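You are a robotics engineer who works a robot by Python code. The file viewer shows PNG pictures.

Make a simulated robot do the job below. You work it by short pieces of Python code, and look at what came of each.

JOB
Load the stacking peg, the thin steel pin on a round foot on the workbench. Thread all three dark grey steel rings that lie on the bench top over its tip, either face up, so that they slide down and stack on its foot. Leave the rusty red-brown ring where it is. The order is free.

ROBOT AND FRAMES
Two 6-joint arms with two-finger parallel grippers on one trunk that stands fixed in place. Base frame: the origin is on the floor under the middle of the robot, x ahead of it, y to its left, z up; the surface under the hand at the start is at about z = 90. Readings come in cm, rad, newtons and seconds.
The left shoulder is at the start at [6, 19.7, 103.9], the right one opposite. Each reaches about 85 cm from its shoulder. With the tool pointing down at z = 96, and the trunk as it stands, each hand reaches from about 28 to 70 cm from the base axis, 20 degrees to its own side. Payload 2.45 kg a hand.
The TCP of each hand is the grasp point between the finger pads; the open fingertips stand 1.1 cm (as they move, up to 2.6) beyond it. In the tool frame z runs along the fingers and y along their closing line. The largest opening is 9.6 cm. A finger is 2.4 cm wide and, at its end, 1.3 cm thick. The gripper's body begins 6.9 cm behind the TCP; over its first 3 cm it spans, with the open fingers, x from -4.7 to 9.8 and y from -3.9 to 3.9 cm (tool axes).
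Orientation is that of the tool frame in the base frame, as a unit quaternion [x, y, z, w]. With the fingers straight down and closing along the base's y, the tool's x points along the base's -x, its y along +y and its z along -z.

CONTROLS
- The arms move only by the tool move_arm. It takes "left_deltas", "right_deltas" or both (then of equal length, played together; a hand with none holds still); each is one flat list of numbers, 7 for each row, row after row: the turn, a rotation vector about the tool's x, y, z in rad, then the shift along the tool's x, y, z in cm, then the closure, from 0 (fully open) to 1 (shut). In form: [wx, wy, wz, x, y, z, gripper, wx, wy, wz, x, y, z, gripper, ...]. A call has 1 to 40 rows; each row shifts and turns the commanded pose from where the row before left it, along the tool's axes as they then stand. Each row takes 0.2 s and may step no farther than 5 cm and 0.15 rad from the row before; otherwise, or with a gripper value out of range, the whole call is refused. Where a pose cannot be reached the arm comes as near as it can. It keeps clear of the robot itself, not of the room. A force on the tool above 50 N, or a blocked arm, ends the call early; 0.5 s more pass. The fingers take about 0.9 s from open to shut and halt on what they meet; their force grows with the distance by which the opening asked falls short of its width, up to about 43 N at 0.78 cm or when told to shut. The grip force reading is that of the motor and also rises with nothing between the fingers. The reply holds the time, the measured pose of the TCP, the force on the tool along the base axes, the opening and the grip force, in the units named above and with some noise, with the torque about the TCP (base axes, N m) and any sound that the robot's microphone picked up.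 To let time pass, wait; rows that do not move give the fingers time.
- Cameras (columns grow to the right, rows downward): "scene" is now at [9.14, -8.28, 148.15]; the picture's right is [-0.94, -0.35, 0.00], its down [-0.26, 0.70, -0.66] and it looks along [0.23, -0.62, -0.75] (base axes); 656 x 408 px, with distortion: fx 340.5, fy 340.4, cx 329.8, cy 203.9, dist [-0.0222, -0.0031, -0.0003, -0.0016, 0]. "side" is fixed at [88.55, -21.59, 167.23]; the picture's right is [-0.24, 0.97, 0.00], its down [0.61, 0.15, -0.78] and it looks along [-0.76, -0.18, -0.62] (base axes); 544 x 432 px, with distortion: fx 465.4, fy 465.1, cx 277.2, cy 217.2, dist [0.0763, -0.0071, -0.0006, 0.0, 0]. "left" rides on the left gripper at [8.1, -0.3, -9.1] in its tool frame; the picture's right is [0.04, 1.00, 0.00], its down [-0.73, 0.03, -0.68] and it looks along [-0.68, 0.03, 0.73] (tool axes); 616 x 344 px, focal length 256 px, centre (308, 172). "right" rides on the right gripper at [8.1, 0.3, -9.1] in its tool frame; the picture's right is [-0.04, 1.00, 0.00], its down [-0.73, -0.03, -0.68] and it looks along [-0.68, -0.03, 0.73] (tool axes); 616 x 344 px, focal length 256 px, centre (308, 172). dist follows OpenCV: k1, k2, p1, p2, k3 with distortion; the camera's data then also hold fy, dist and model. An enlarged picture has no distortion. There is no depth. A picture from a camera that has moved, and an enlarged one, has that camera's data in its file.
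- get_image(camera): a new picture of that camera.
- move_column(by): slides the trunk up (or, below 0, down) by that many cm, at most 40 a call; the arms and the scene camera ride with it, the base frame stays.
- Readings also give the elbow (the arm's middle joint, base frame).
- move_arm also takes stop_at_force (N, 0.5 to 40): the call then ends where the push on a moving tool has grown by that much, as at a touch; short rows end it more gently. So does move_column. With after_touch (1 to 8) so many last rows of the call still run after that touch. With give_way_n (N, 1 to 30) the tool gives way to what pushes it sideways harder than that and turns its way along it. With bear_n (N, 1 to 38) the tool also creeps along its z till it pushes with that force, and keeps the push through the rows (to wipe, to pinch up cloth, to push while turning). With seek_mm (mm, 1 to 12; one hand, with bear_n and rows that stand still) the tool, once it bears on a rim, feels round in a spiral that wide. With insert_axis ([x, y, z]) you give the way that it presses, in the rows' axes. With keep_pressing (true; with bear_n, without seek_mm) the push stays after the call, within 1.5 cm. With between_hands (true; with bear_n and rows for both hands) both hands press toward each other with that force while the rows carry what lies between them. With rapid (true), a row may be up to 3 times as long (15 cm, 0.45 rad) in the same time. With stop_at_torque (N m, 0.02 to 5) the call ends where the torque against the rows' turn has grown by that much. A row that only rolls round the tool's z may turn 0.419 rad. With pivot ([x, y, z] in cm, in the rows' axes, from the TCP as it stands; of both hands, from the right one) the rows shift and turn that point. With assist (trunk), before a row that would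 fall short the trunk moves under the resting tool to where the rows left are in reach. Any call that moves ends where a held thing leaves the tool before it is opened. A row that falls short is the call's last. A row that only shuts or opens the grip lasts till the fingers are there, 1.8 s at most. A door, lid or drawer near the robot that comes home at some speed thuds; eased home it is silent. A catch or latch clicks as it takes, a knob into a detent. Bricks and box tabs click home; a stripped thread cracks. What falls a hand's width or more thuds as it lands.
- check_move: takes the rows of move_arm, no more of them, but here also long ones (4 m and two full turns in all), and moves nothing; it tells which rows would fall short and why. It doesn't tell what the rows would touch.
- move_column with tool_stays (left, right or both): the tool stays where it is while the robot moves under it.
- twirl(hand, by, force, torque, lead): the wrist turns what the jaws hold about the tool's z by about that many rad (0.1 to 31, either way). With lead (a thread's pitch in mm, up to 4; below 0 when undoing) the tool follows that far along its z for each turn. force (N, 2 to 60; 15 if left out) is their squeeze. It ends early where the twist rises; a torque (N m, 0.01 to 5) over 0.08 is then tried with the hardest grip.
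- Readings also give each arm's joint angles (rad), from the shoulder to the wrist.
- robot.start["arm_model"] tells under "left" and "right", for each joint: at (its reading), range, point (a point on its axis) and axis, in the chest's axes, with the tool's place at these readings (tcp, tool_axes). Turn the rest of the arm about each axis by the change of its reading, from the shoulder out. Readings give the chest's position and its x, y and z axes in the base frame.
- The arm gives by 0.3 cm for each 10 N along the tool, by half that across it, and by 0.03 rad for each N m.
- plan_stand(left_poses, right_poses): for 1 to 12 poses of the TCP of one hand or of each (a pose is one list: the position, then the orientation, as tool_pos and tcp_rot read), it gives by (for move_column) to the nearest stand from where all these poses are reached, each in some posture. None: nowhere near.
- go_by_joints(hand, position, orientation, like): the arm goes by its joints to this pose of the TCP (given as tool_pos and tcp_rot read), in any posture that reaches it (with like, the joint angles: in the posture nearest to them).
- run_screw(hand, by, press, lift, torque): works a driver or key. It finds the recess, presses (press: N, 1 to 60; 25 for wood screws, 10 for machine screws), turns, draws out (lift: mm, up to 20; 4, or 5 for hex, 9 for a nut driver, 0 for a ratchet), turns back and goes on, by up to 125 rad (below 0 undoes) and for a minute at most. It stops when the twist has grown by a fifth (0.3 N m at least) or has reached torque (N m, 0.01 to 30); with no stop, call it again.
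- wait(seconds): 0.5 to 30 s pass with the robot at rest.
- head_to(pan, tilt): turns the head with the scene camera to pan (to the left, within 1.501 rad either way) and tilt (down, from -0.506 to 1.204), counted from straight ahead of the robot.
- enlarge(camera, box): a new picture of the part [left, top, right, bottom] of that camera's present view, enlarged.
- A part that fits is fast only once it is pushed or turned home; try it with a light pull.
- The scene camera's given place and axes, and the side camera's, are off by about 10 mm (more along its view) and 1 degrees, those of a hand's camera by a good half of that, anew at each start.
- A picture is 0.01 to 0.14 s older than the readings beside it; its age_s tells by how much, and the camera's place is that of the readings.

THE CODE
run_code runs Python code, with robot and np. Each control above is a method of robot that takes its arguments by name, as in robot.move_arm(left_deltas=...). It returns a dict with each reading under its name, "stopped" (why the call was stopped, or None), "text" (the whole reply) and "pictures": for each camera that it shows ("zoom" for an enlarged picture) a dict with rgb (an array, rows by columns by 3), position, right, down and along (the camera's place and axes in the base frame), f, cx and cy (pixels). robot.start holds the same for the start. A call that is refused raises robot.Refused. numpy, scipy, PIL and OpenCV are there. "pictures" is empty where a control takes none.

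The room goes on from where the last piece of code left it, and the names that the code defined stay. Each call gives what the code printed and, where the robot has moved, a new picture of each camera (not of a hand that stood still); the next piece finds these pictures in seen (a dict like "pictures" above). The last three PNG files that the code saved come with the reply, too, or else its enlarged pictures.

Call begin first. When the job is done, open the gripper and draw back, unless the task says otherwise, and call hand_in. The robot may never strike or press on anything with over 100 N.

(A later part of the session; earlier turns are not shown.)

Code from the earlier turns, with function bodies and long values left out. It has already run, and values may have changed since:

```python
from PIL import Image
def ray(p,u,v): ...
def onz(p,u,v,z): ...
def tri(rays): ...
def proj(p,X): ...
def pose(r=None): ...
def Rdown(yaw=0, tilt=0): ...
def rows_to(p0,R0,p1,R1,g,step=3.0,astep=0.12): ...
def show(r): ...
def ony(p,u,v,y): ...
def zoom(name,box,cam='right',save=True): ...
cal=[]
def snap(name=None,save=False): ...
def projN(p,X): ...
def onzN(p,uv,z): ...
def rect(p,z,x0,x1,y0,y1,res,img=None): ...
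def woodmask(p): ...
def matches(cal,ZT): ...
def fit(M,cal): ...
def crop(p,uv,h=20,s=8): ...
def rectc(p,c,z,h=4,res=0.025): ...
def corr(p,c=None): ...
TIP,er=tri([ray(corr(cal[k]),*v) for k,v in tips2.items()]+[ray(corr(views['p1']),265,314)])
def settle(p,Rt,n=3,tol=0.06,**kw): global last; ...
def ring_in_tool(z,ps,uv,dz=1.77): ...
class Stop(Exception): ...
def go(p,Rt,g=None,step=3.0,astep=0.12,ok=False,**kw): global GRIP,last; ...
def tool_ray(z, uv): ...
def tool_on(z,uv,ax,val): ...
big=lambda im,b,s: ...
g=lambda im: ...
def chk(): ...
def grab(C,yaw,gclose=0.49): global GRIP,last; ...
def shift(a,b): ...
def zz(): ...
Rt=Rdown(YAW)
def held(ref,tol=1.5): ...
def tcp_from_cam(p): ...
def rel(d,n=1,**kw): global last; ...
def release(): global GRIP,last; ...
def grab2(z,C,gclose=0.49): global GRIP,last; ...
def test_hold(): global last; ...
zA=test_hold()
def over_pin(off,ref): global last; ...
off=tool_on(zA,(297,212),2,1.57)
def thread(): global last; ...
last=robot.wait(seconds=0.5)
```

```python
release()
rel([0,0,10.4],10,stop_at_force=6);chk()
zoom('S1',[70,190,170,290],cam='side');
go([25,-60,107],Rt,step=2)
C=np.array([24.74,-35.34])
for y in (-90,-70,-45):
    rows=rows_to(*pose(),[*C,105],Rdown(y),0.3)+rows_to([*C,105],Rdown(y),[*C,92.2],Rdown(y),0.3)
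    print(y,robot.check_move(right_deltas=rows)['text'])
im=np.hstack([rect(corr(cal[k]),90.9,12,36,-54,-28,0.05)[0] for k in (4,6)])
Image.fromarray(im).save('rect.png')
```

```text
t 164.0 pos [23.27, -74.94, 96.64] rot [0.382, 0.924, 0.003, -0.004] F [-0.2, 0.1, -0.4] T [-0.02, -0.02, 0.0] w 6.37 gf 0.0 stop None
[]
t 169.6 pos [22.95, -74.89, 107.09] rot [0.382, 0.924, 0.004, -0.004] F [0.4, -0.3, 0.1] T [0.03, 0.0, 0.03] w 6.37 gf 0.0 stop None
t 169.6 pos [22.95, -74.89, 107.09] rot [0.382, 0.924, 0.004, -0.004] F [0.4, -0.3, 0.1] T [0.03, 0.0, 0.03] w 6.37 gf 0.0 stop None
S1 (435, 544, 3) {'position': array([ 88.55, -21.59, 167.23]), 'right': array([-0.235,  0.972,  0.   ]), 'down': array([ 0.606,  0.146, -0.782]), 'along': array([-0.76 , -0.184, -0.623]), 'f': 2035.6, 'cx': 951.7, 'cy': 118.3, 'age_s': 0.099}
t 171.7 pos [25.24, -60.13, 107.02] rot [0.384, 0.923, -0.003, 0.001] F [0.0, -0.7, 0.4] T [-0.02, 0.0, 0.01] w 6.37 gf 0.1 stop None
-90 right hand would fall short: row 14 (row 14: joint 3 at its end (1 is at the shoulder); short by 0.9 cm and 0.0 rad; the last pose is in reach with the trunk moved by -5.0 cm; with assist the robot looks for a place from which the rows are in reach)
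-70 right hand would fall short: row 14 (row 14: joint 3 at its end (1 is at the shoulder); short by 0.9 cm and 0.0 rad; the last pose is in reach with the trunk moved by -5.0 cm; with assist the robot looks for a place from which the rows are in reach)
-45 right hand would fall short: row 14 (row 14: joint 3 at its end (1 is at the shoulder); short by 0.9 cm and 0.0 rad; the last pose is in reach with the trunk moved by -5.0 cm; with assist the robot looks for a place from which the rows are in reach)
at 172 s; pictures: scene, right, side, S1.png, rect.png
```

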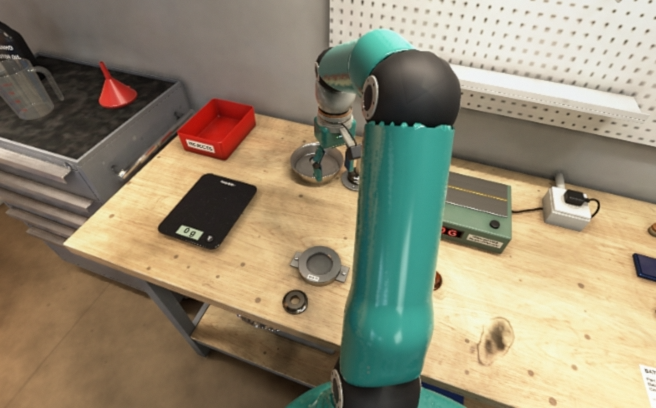

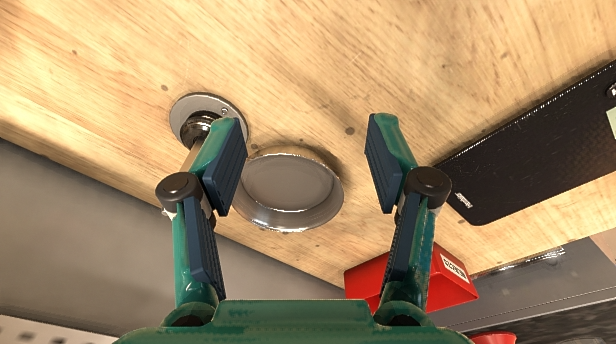

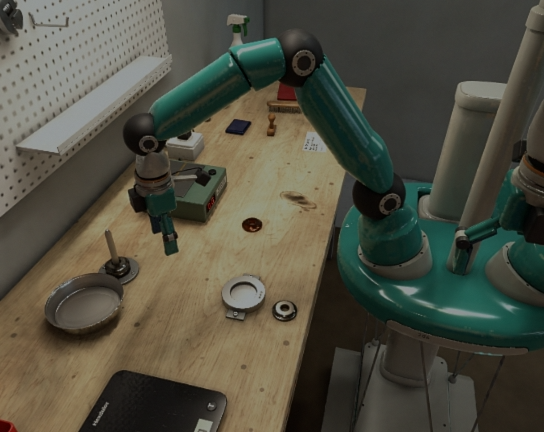

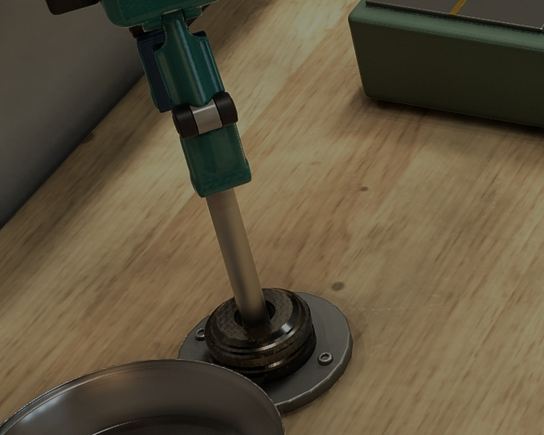

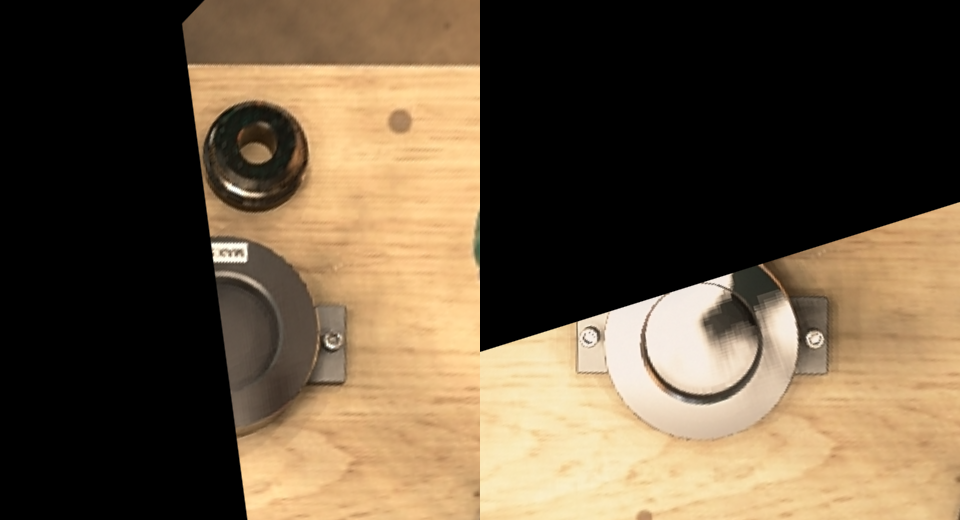

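```python
last=robot.move_column(by=-6.9,tool_stays='right');show(last);print(last['chest position'],last['left_tool_pos'])
C=np.array([24.78,-35.3]); Rc9=Rdown(-90)
rows=rows_to(*pose(),[*C,105],Rc9,0.3)+rows_to([*C,105],Rc9,[*C,92.1],Rc9,0.3)
c=robot.check_move(right_deltas=rows)['text'];print(c)
if 'every row' in c:
    go([*C,105],Rc9,g=0.25,step=2.5)
    go([*C,96],Rc9,step=1.5)
    last=robot.wait(seconds=0.5);show(last)
    z=zoom('C2',[228,30,388,150],save=False)
    Image.fromarray(rectc(z,C,90.95,4,0.0125)).save('rect.png')
```

```text
t 173.2 pos [25.28, -60.23, 107.05] rot [0.384, 0.923, -0.002, 0.001] F [0.5, -0.1, -0.3] T [0.01, 0.01, 0.01] w 6.37 gf 0.0 stop None
[0.05, 0.06, 104.15] [43.7, -4.38, 121.85]
every row is in reach
t 175.9 pos [24.79, -35.17, 104.89] rot [0.706, 0.709, -0.002, 0.002] F [-0.6, -0.3, 0.5] T [0.03, 0.03, 0.0] w 7.15 gf 0.0 stop None
t 177.5 pos [25.03, -35.3, 95.95] rot [0.709, 0.705, 0.002, 0.0] F [0.9, 0.3, -0.1] T [0.0, 0.0, 0.02] w 7.15 gf 0.0 stop None
t 178.0 pos [25.03, -35.32, 95.98] rot [0.709, 0.705, 0.002, 0.0] F [-0.1, -0.5, -0.1] T [-0.01, 0.01, 0.0] w 7.15 gf 0.1 stop None
C2 (344, 616, 3) {'position': array([ 25.12, -27.28, 105.08]), 'right': array([ 0.999, -0.045,  0.003]), 'down': array([-0.035, -0.736,  0.676]), 'along': array([-0.029, -0.676, -0.737]), 'f': 733.2, 'cx': 308.0, 'cy': 407.1, 'age_s': 0.037}
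at 178 s; pictures: scene, right, left, side, rect.png
```

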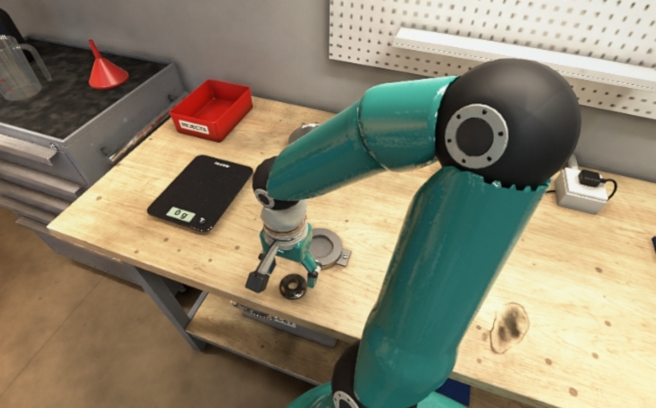

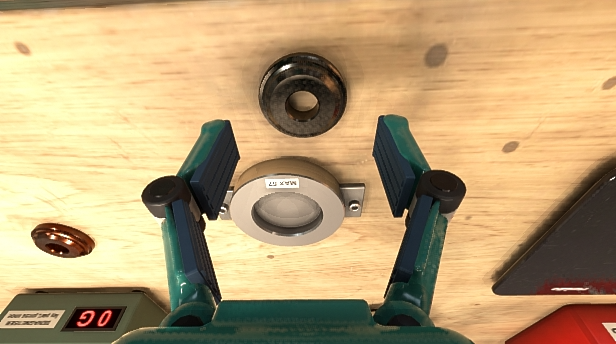

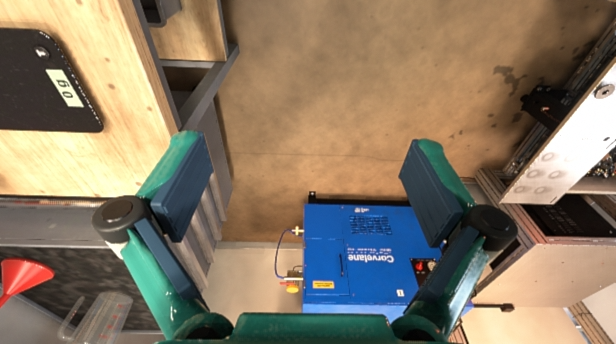

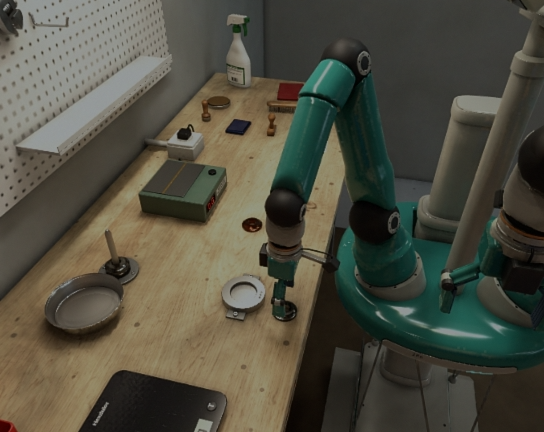

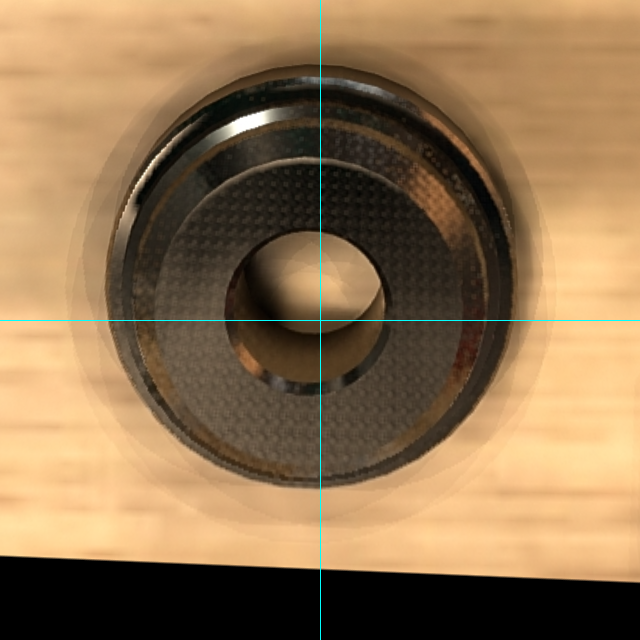

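```python
grab2(z,[24.63,-35.2])
zC=test_hold()
```

```text
cam tcp [ 24.797 -35.336  95.942]
t 179.9 pos [24.85, -35.15, 92.77] rot [0.708, 0.706, 0.003, -0.001] F [0.1, -0.4, 0.4] T [0.01, -0.02, -0.03] w 6.28 gf 0.0 stop None
t 183.2 pos [24.87, -35.07, 92.26] rot [0.708, 0.706, 0.001, -0.001] F [-1.6, 0.6, 1.2] T [-0.01, 0.1, 0.0] w 6.28 gf 0.5 stop stopped in row 14 (right hand): the force on the tool changed by as much as was asked; the commanded pose now lies on the row's line, as far along as the tool got
t 183.7 pos [24.88, -35.02, 92.27] rot [0.708, 0.706, 0.002, 0.0] F [0.4, -1.1, 1.3] T [-0.11, 0.07, 0.04] w 6.28 gf 0.9 stop None
t 186.4 pos [24.72, -35.03, 92.43] rot [0.709, 0.706, 0.001, -0.001] F [-1.1, -0.6, 8.2] T [-0.03, 0.07, 0.0] w 5.36 gf 21.0 stop None
t 186.9 pos [24.72, -35.03, 92.43] rot [0.709, 0.706, 0.001, -0.001] F [-1.6, -0.5, 7.9] T [-0.02, 0.09, 0.05] w 5.36 gf 20.9 stop None
t 188.4 pos [24.69, -35.05, 93.39] rot [0.709, 0.705, 0.002, -0.001] F [0.5, -0.3, -2.1] T [0.04, -0.01, 0.02] w 5.36 gf 20.2 stop None
(0.03, -0.08, 0.78)
t 190.3 pos [24.83, -35.12, 93.23] rot [0.709, 0.706, 0.002, -0.001] F [0.5, 0.8, -1.6] T [0.01, 0.03, 0.0] w 5.36 gf 20.1 stop None
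t 192.3 pos [24.84, -35.12, 93.26] rot [0.709, 0.706, 0.002, -0.001] F [0.5, 0.1, -1.3] T [0.01, 0.0, 0.0] w 5.36 gf 20.1 stop None
(0.02, 0.02, 0.99)
at 192 s; pictures: scene, right, side, cmp.png
```

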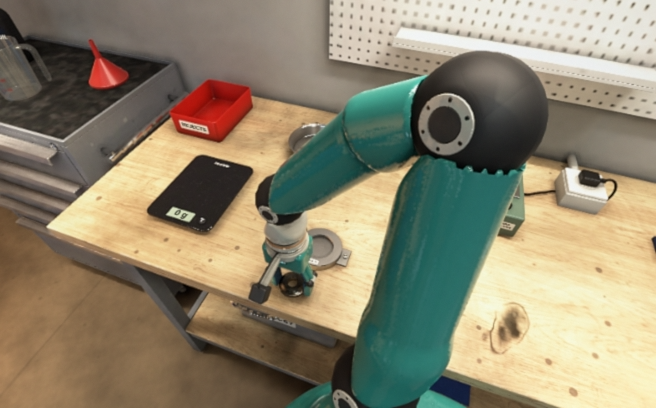

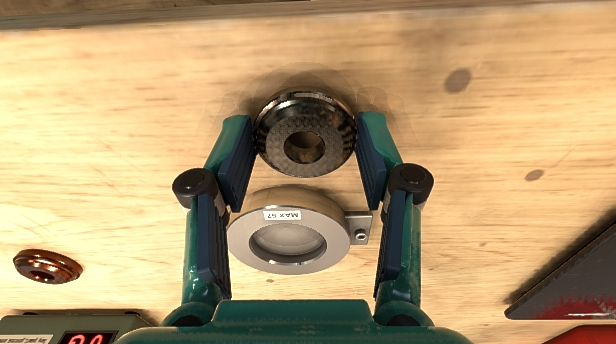

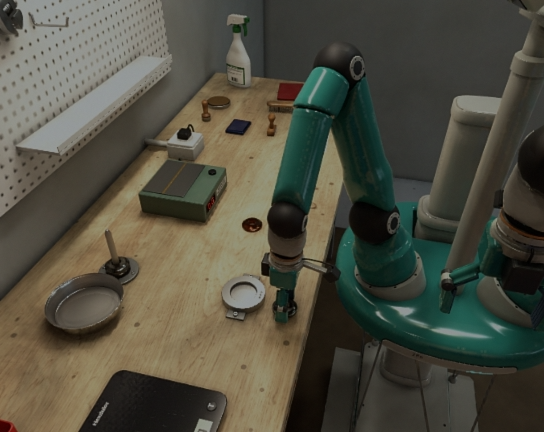

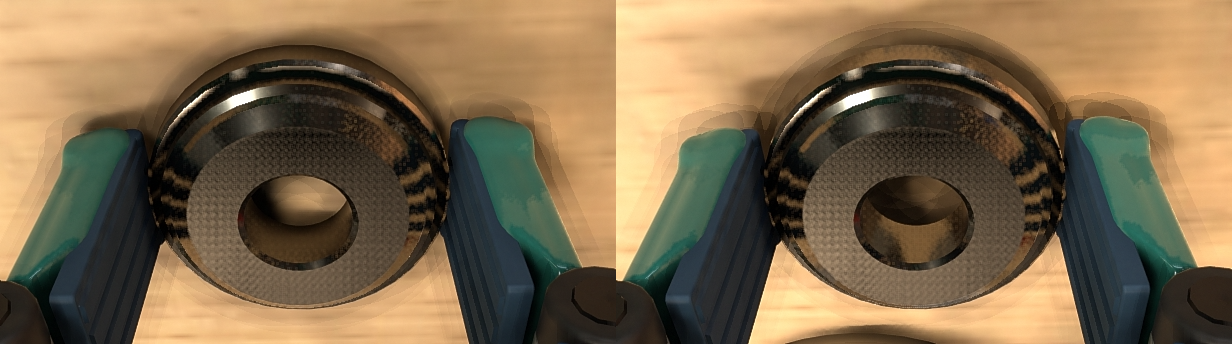

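```python
off=tool_on(zC,(298,221.5),2,1.55);print(off)
go([24.8,-35.6,97.5],Rc9,step=0.6);held(zC)
go([23,-56,98],Rt,step=0.7,astep=0.04);held(zC)
last=robot.move_column(by=3.4,tool_stays='right');chk();held(zC)
last=robot.move_column(by=3.4,tool_stays='right');chk();held(zC);print(last['chest position'])
go([22.8,-66,106.8],Rt,step=0.6);held(zC)
over_pin(off,zC)
```

```text
[-0.222  0.007  1.55 ]
t 194.3 pos [24.63, -35.72, 97.66] rot [0.709, 0.706, 0.002, -0.001] F [0.3, -0.6, -2.3] T [-0.03, 0.0, -0.01] w 5.36 gf 20.6 stop None
  in-hand shift (-0.06, 0.04, 0.55) w 5.36
t 200.7 pos [23.25, -55.88, 97.88] rot [0.382, 0.924, -0.001, 0.001] F [0.6, 0.3, -1.8] T [-0.01, 0.01, 0.01] w 5.36 gf 20.4 stop None
  in-hand shift (0.19, 0.02, 0.2) w 5.36
t 201.9 pos [23.26, -56.01, 97.68] rot [0.382, 0.924, -0.002, 0.001] F [0.3, -0.2, -1.7] T [-0.01, 0.01, -0.02] w 5.36 gf 20.3 stop None
  in-hand shift (0.2, 0.03, 0.21) w 5.36
t 203.1 pos [23.25, -56.02, 97.65] rot [0.382, 0.924, -0.002, 0.001] F [1.3, 1.2, -1.3] T [0.01, -0.01, -0.01] w 5.36 gf 20.1 stop None
  in-hand shift (0.21, 0.03, 0.21) w 5.36
[0.03, 0.05, 110.64]
t 208.1 pos [22.9, -65.81, 107.22] rot [0.379, 0.926, -0.001, 0.002] F [-0.3, 0.1, -1.7] T [0.0, 0.01, 0.0] w 5.36 gf 20.5 stop None
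  in-hand shift (0.29, 0.11, 0.29) w 5.36
[ 22.825 -74.795]
t 211.4 pos [22.76, -74.93, 106.59] rot [0.383, 0.924, 0.001, 0.0] F [0.1, 0.1, -3.0] T [0.01, 0.01, -0.03] w 5.36 gf 20.2 stop None
  in-hand shift (20.0, -6.0, 0.12) w 5.36
[ 22.696 -74.897 106.719] [ 0.13   0.103 -0.819]
t 213.2 pos [22.85, -74.66, 105.94] rot [0.383, 0.924, 0.003, -0.003] F [0.1, 0.2, -2.4] T [0.01, 0.03, -0.03] w 5.36 gf 20.6 stop None
t 213.2 pos [22.85, -74.66, 105.94] rot [0.383, 0.924, 0.003, -0.003] F [0.1, 0.2, -2.4] T [0.01, 0.03, -0.03] w 5.36 gf 20.6 stop None
T1 (344, 616, 3) {'position': array([ 17.36, -68.84, 114.96]), 'right': array([0.735, 0.678, 0.004]), 'down': array([ 0.499, -0.545,  0.674]), 'along': array([ 0.459, -0.493, -0.739]), 'f': 463.1, 'cx': 308.0, 'cy': 311.4, 'age_s': 0.044}
ring at [ 23.001 -74.846 104.242]
T2 (344, 616, 3) {'position': array([ 17.36, -68.84, 114.96]), 'right': array([0.735, 0.678, 0.004]), 'down': array([ 0.499, -0.545,  0.674]), 'along': array([ 0.459, -0.493, -0.739]), 'f': 1256.9, 'cx': 327.7, 'cy': 353.8, 'age_s': 0.044}
at 214 s; pictures: scene, right, left, side, rect.png, T2.png
```

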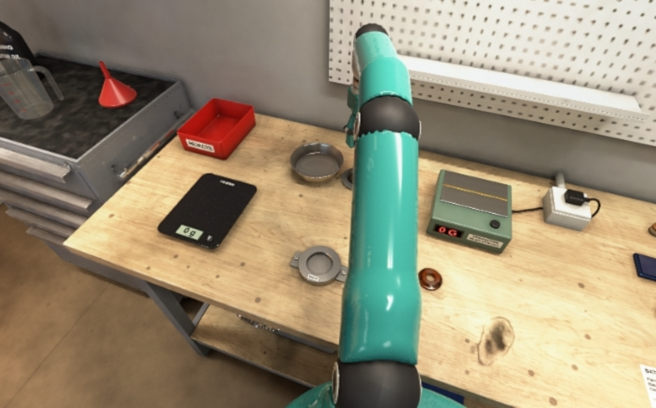

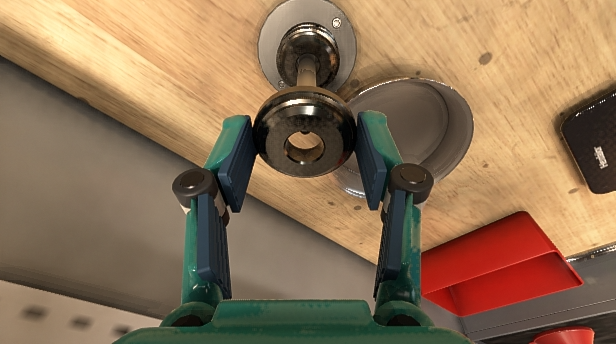

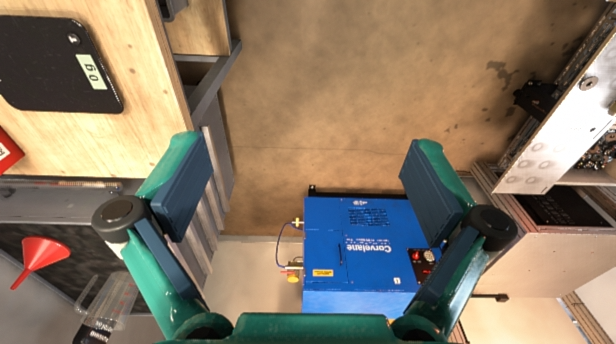

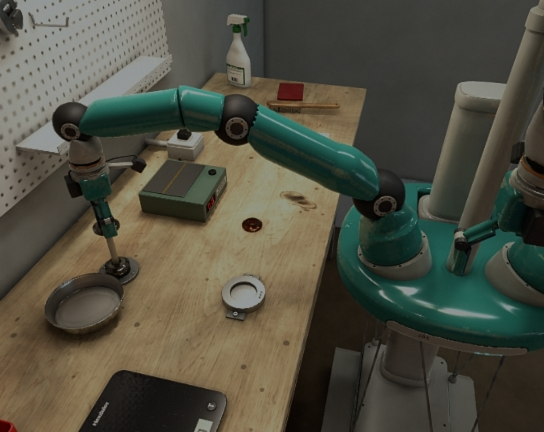

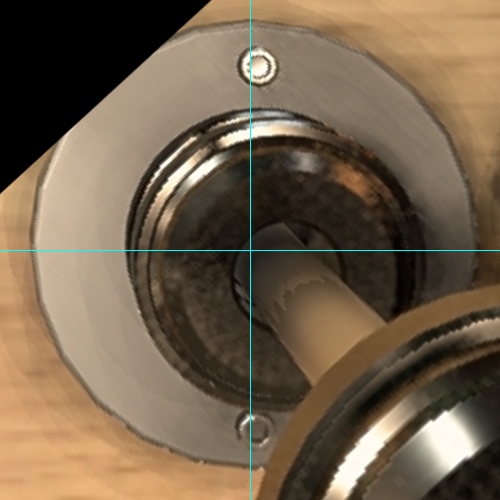

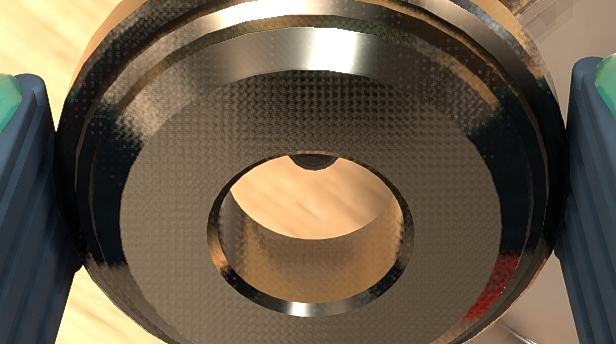

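```python
rel([0.06,-0.09,-1.8],12,stop_at_force=3);chk()
zoom('T2',[252,100,356,170])
rel([0,0,-1.6],10,stop_at_force=3)
zoom('T3',[252,100,356,170])
if not last['stopped']:
    rel([0,0,96.6-pose()[0][2]],24,stop_at_force=3)
last=robot.wait(seconds=0.8);show(last)
zoom('S1',[70,190,170,290],cam='side');
```

```text
t 216.5 pos [22.93, -74.83, 104.07] rot [0.383, 0.924, 0.003, -0.003] F [1.5, 0.3, -2.4] T [0.0, 0.0, 0.01] w 5.36 gf 20.7 stop None
t 216.5 pos [22.93, -74.83, 104.07] rot [0.383, 0.924, 0.003, -0.003] F [1.5, 0.3, -2.4] T [0.0, 0.0, 0.01] w 5.36 gf 20.7 stop None
T2 (344, 616, 3) {'position': array([ 17.31, -69.04, 113.25]), 'right': array([0.735, 0.678, 0.004]), 'down': array([ 0.499, -0.545,  0.674]), 'along': array([ 0.459, -0.493, -0.739]), 'f': 1256.9, 'cx': 327.7, 'cy': 353.8, 'age_s': 0.05}
t 218.9 pos [22.96, -74.86, 102.49] rot [0.383, 0.924, 0.003, -0.004] F [-0.1, -0.1, -0.8] T [-0.02, 0.02, 0.01] w 5.36 gf 20.7 stop None
T3 (344, 616, 3) {'position': array([ 17.44, -69.  , 111.65]), 'right': array([0.735, 0.678, 0.004]), 'down': array([ 0.499, -0.545,  0.673]), 'along': array([ 0.459, -0.493, -0.739]), 'f': 1256.9, 'cx': 327.7, 'cy': 353.8, 'age_s': 0.055}
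t 224.1 pos [23.13, -74.93, 96.42] rot [0.383, 0.924, 0.003, -0.004] F [-0.7, 0.1, -2.8] T [-0.02, -0.02, 0.02] w 5.36 gf 20.8 stop None
t 224.9 pos [23.13, -74.93, 96.44] rot [0.383, 0.924, 0.003, -0.003] F [-0.2, 0.5, -1.8] T [-0.02, -0.01, -0.05] w 5.36 gf 20.9 stop None
S1 (435, 544, 3) {'position': array([ 88.55, -21.59, 167.23]), 'right': array([-0.235,  0.972,  0.   ]), 'down': array([ 0.606,  0.146, -0.782]), 'along': array([-0.76 , -0.184, -0.623]), 'f': 2035.6, 'cx': 951.7, 'cy': 118.3, 'age_s': 0.066}
at 225 s; pictures: scene, right, side, T2.png, T3.png, S1.png
```

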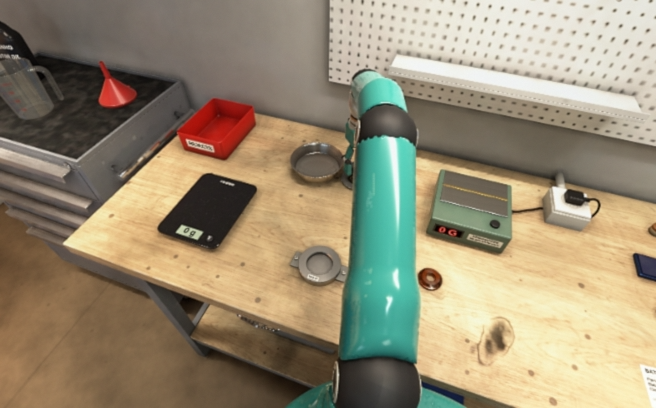

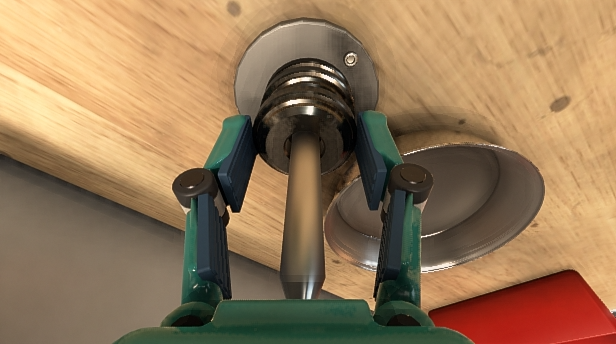

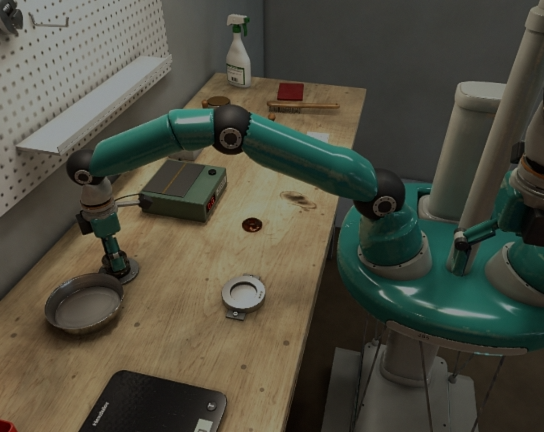

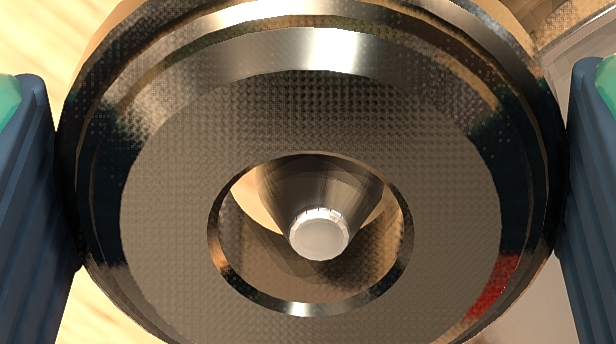

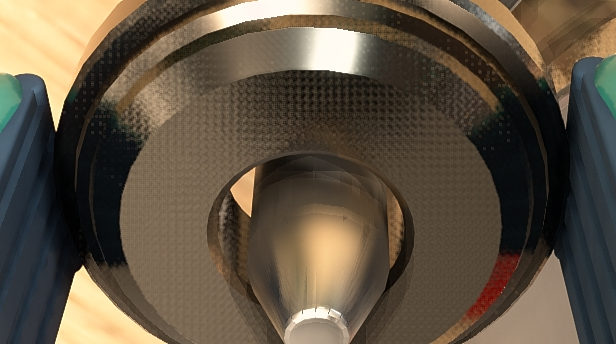

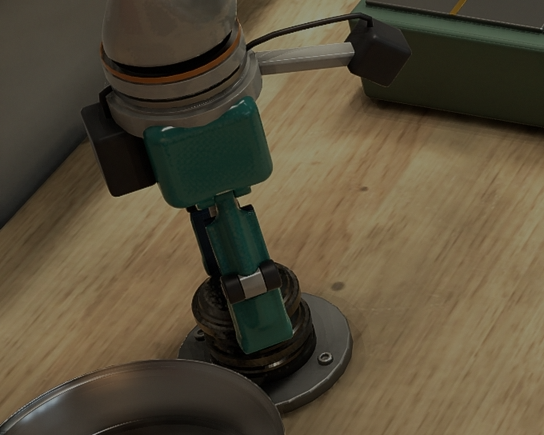

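```python
release()
rel([0,0,10.6],10,stop_at_force=6);chk()
go([23,-62,107],Rt,step=2)
go([22,-56,101],Rdown(-85,-20),g=0.0,step=2)
last=robot.wait(seconds=1)
p=robot.get_image(camera='right')['pictures']['right']
uv=proj(corr(p),[TIP[0],TIP[1],92.5]);print(uv)
z=zoom('F1',[uv[0]-70,uv[1]-40,uv[0]+70,uv[1]+40])
zoom('S1',[70,200,170,300],cam='side');
```

```text
t 226.3 pos [22.99, -75.03, 96.49] rot [0.383, 0.924, 0.003, -0.004] F [-0.6, -0.1, -0.5] T [0.0, -0.03, -0.01] w 6.44 gf 0.1 stop None
[]
t 232.0 pos [22.75, -74.72, 107.08] rot [0.382, 0.924, 0.004, -0.003] F [0.0, 0.0, 0.0] T [0.03, 0.04, -0.04] w 6.44 gf 0.1 stop None
t 232.0 pos [22.75, -74.72, 107.08] rot [0.382, 0.924, 0.004, -0.003] F [0.0, 0.0, 0.0] T [0.03, 0.04, -0.04] w 6.44 gf 0.1 stop None
t 233.9 pos [23.25, -61.8, 107.07] rot [0.382, 0.924, -0.003, 0.0] F [-0.1, 0.7, 0.5] T [-0.01, -0.06, 0.0] w 6.44 gf 0.1 stop None
t 235.7 pos [21.89, -56.31, 100.72] rot [0.667, 0.724, -0.117, 0.131] F [0.2, 0.3, 0.8] T [0.01, 0.0, 0.01] w 9.6 gf 0.0 stop None
[308.62  178.709]
F1 (344, 616, 3) {'position': array([ 21.17, -45.47, 106.43]), 'right': array([0.999, 0.046, 0.017]), 'down': array([ 0.006, -0.455,  0.891]), 'along': array([ 0.049, -0.889, -0.455]), 'f': 1099.8, 'cx': 308.0, 'cy': 146.2, 'age_s': 0.025}
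S1 (435, 544, 3) {'position': array([ 88.55, -21.59, 167.23]), 'right': array([-0.235,  0.972,  0.   ]), 'down': array([ 0.606,  0.146, -0.782]), 'along': array([-0.76 , -0.184, -0.623]), 'f': 2035.6, 'cx': 951.5, 'cy': 74.9, 'age_s': 0.089}
at 237 s; pictures: scene, right, side, F1.png, S1.png
```

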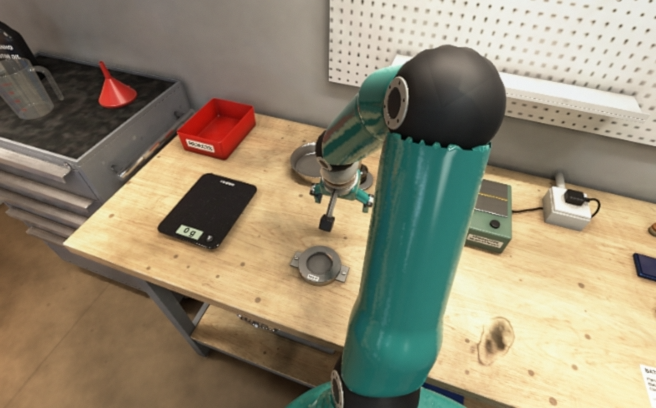

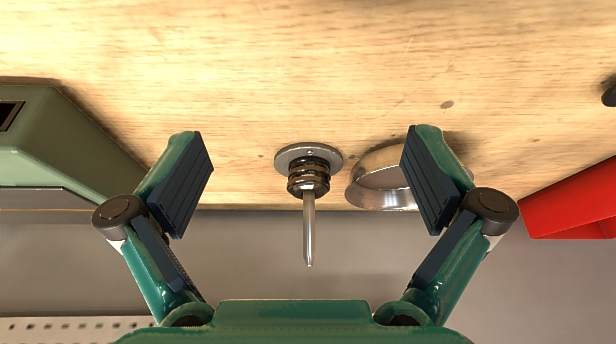

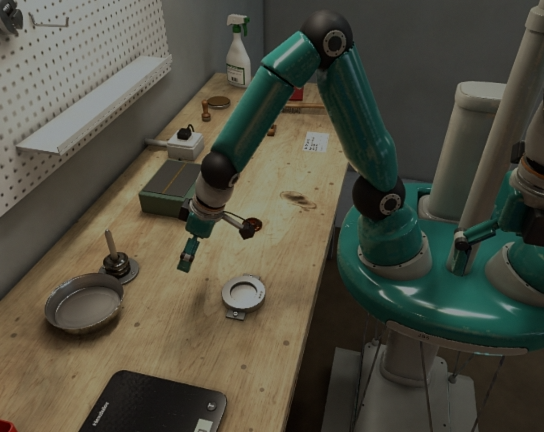

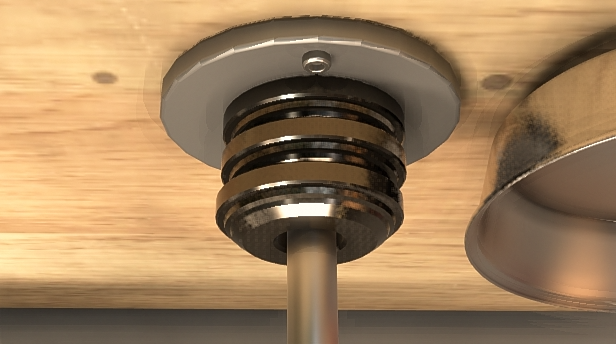

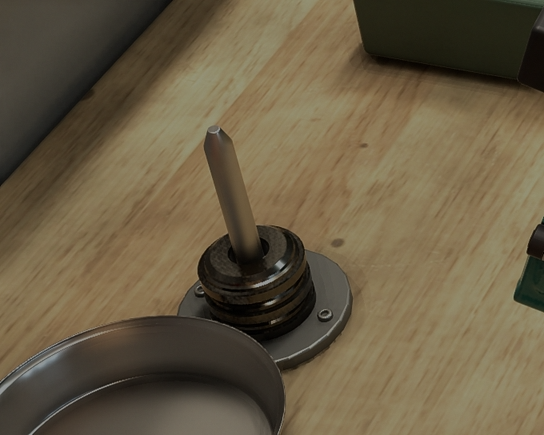

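```python
go([24,-52,112],Rdown(-70),step=2.5)
go([30,-40,124],Rdown(-20),step=3)
last=robot.wait(seconds=2);show(last)
zoom('S2',[30,180,320,380],cam='side');
```

```text
t 238.2 pos [24.01, -51.81, 112.2] rot [0.572, 0.82, 0.002, -0.001] F [0.7, 0.3, -0.3] T [-0.01, 0.0, -0.02] w 9.6 gf 0.0 stop None
t 240.4 pos [30.2, -40.05, 124.33] rot [0.176, 0.984, -0.004, -0.001] F [0.2, -0.9, -0.6] T [0.03, 0.0, -0.01] w 9.6 gf 0.1 stop None
t 242.4 pos [30.19, -40.05, 124.3] rot [0.176, 0.984, -0.003, -0.002] F [-1.0, 0.0, 0.5] T [-0.01, -0.01, -0.01] w 9.6 gf 0.1 stop None
S2 (435, 544, 3) {'position': array([ 88.55, -21.59, 167.23]), 'right': array([-0.235,  0.972,  0.   ]), 'down': array([ 0.606,  0.146, -0.782]), 'along': array([-0.76 , -0.184, -0.623]), 'f': 888.5, 'cx': 462.2, 'cy': 98.9, 'age_s': 0.052}
at 242 s; pictures: scene, right, side, S2.png
```

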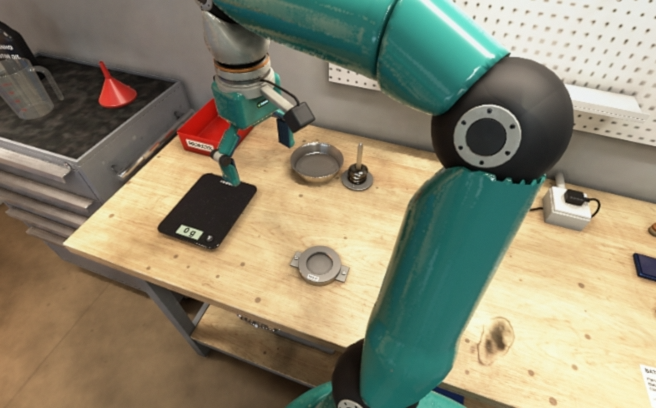

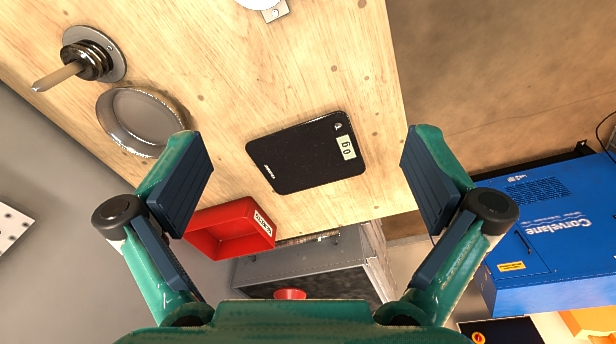

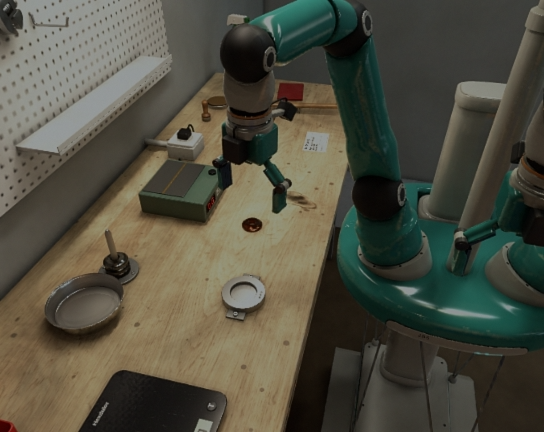

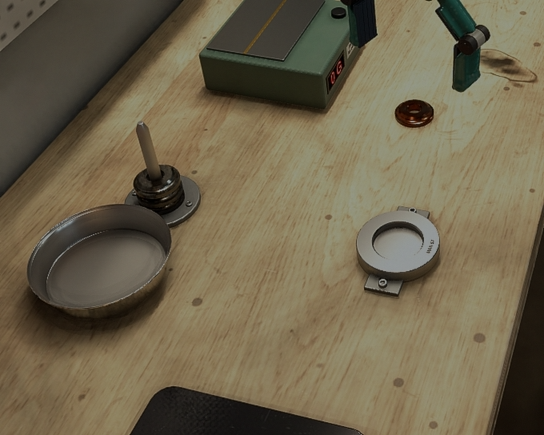

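Request:
hand_in()

```text
Handed in.
```

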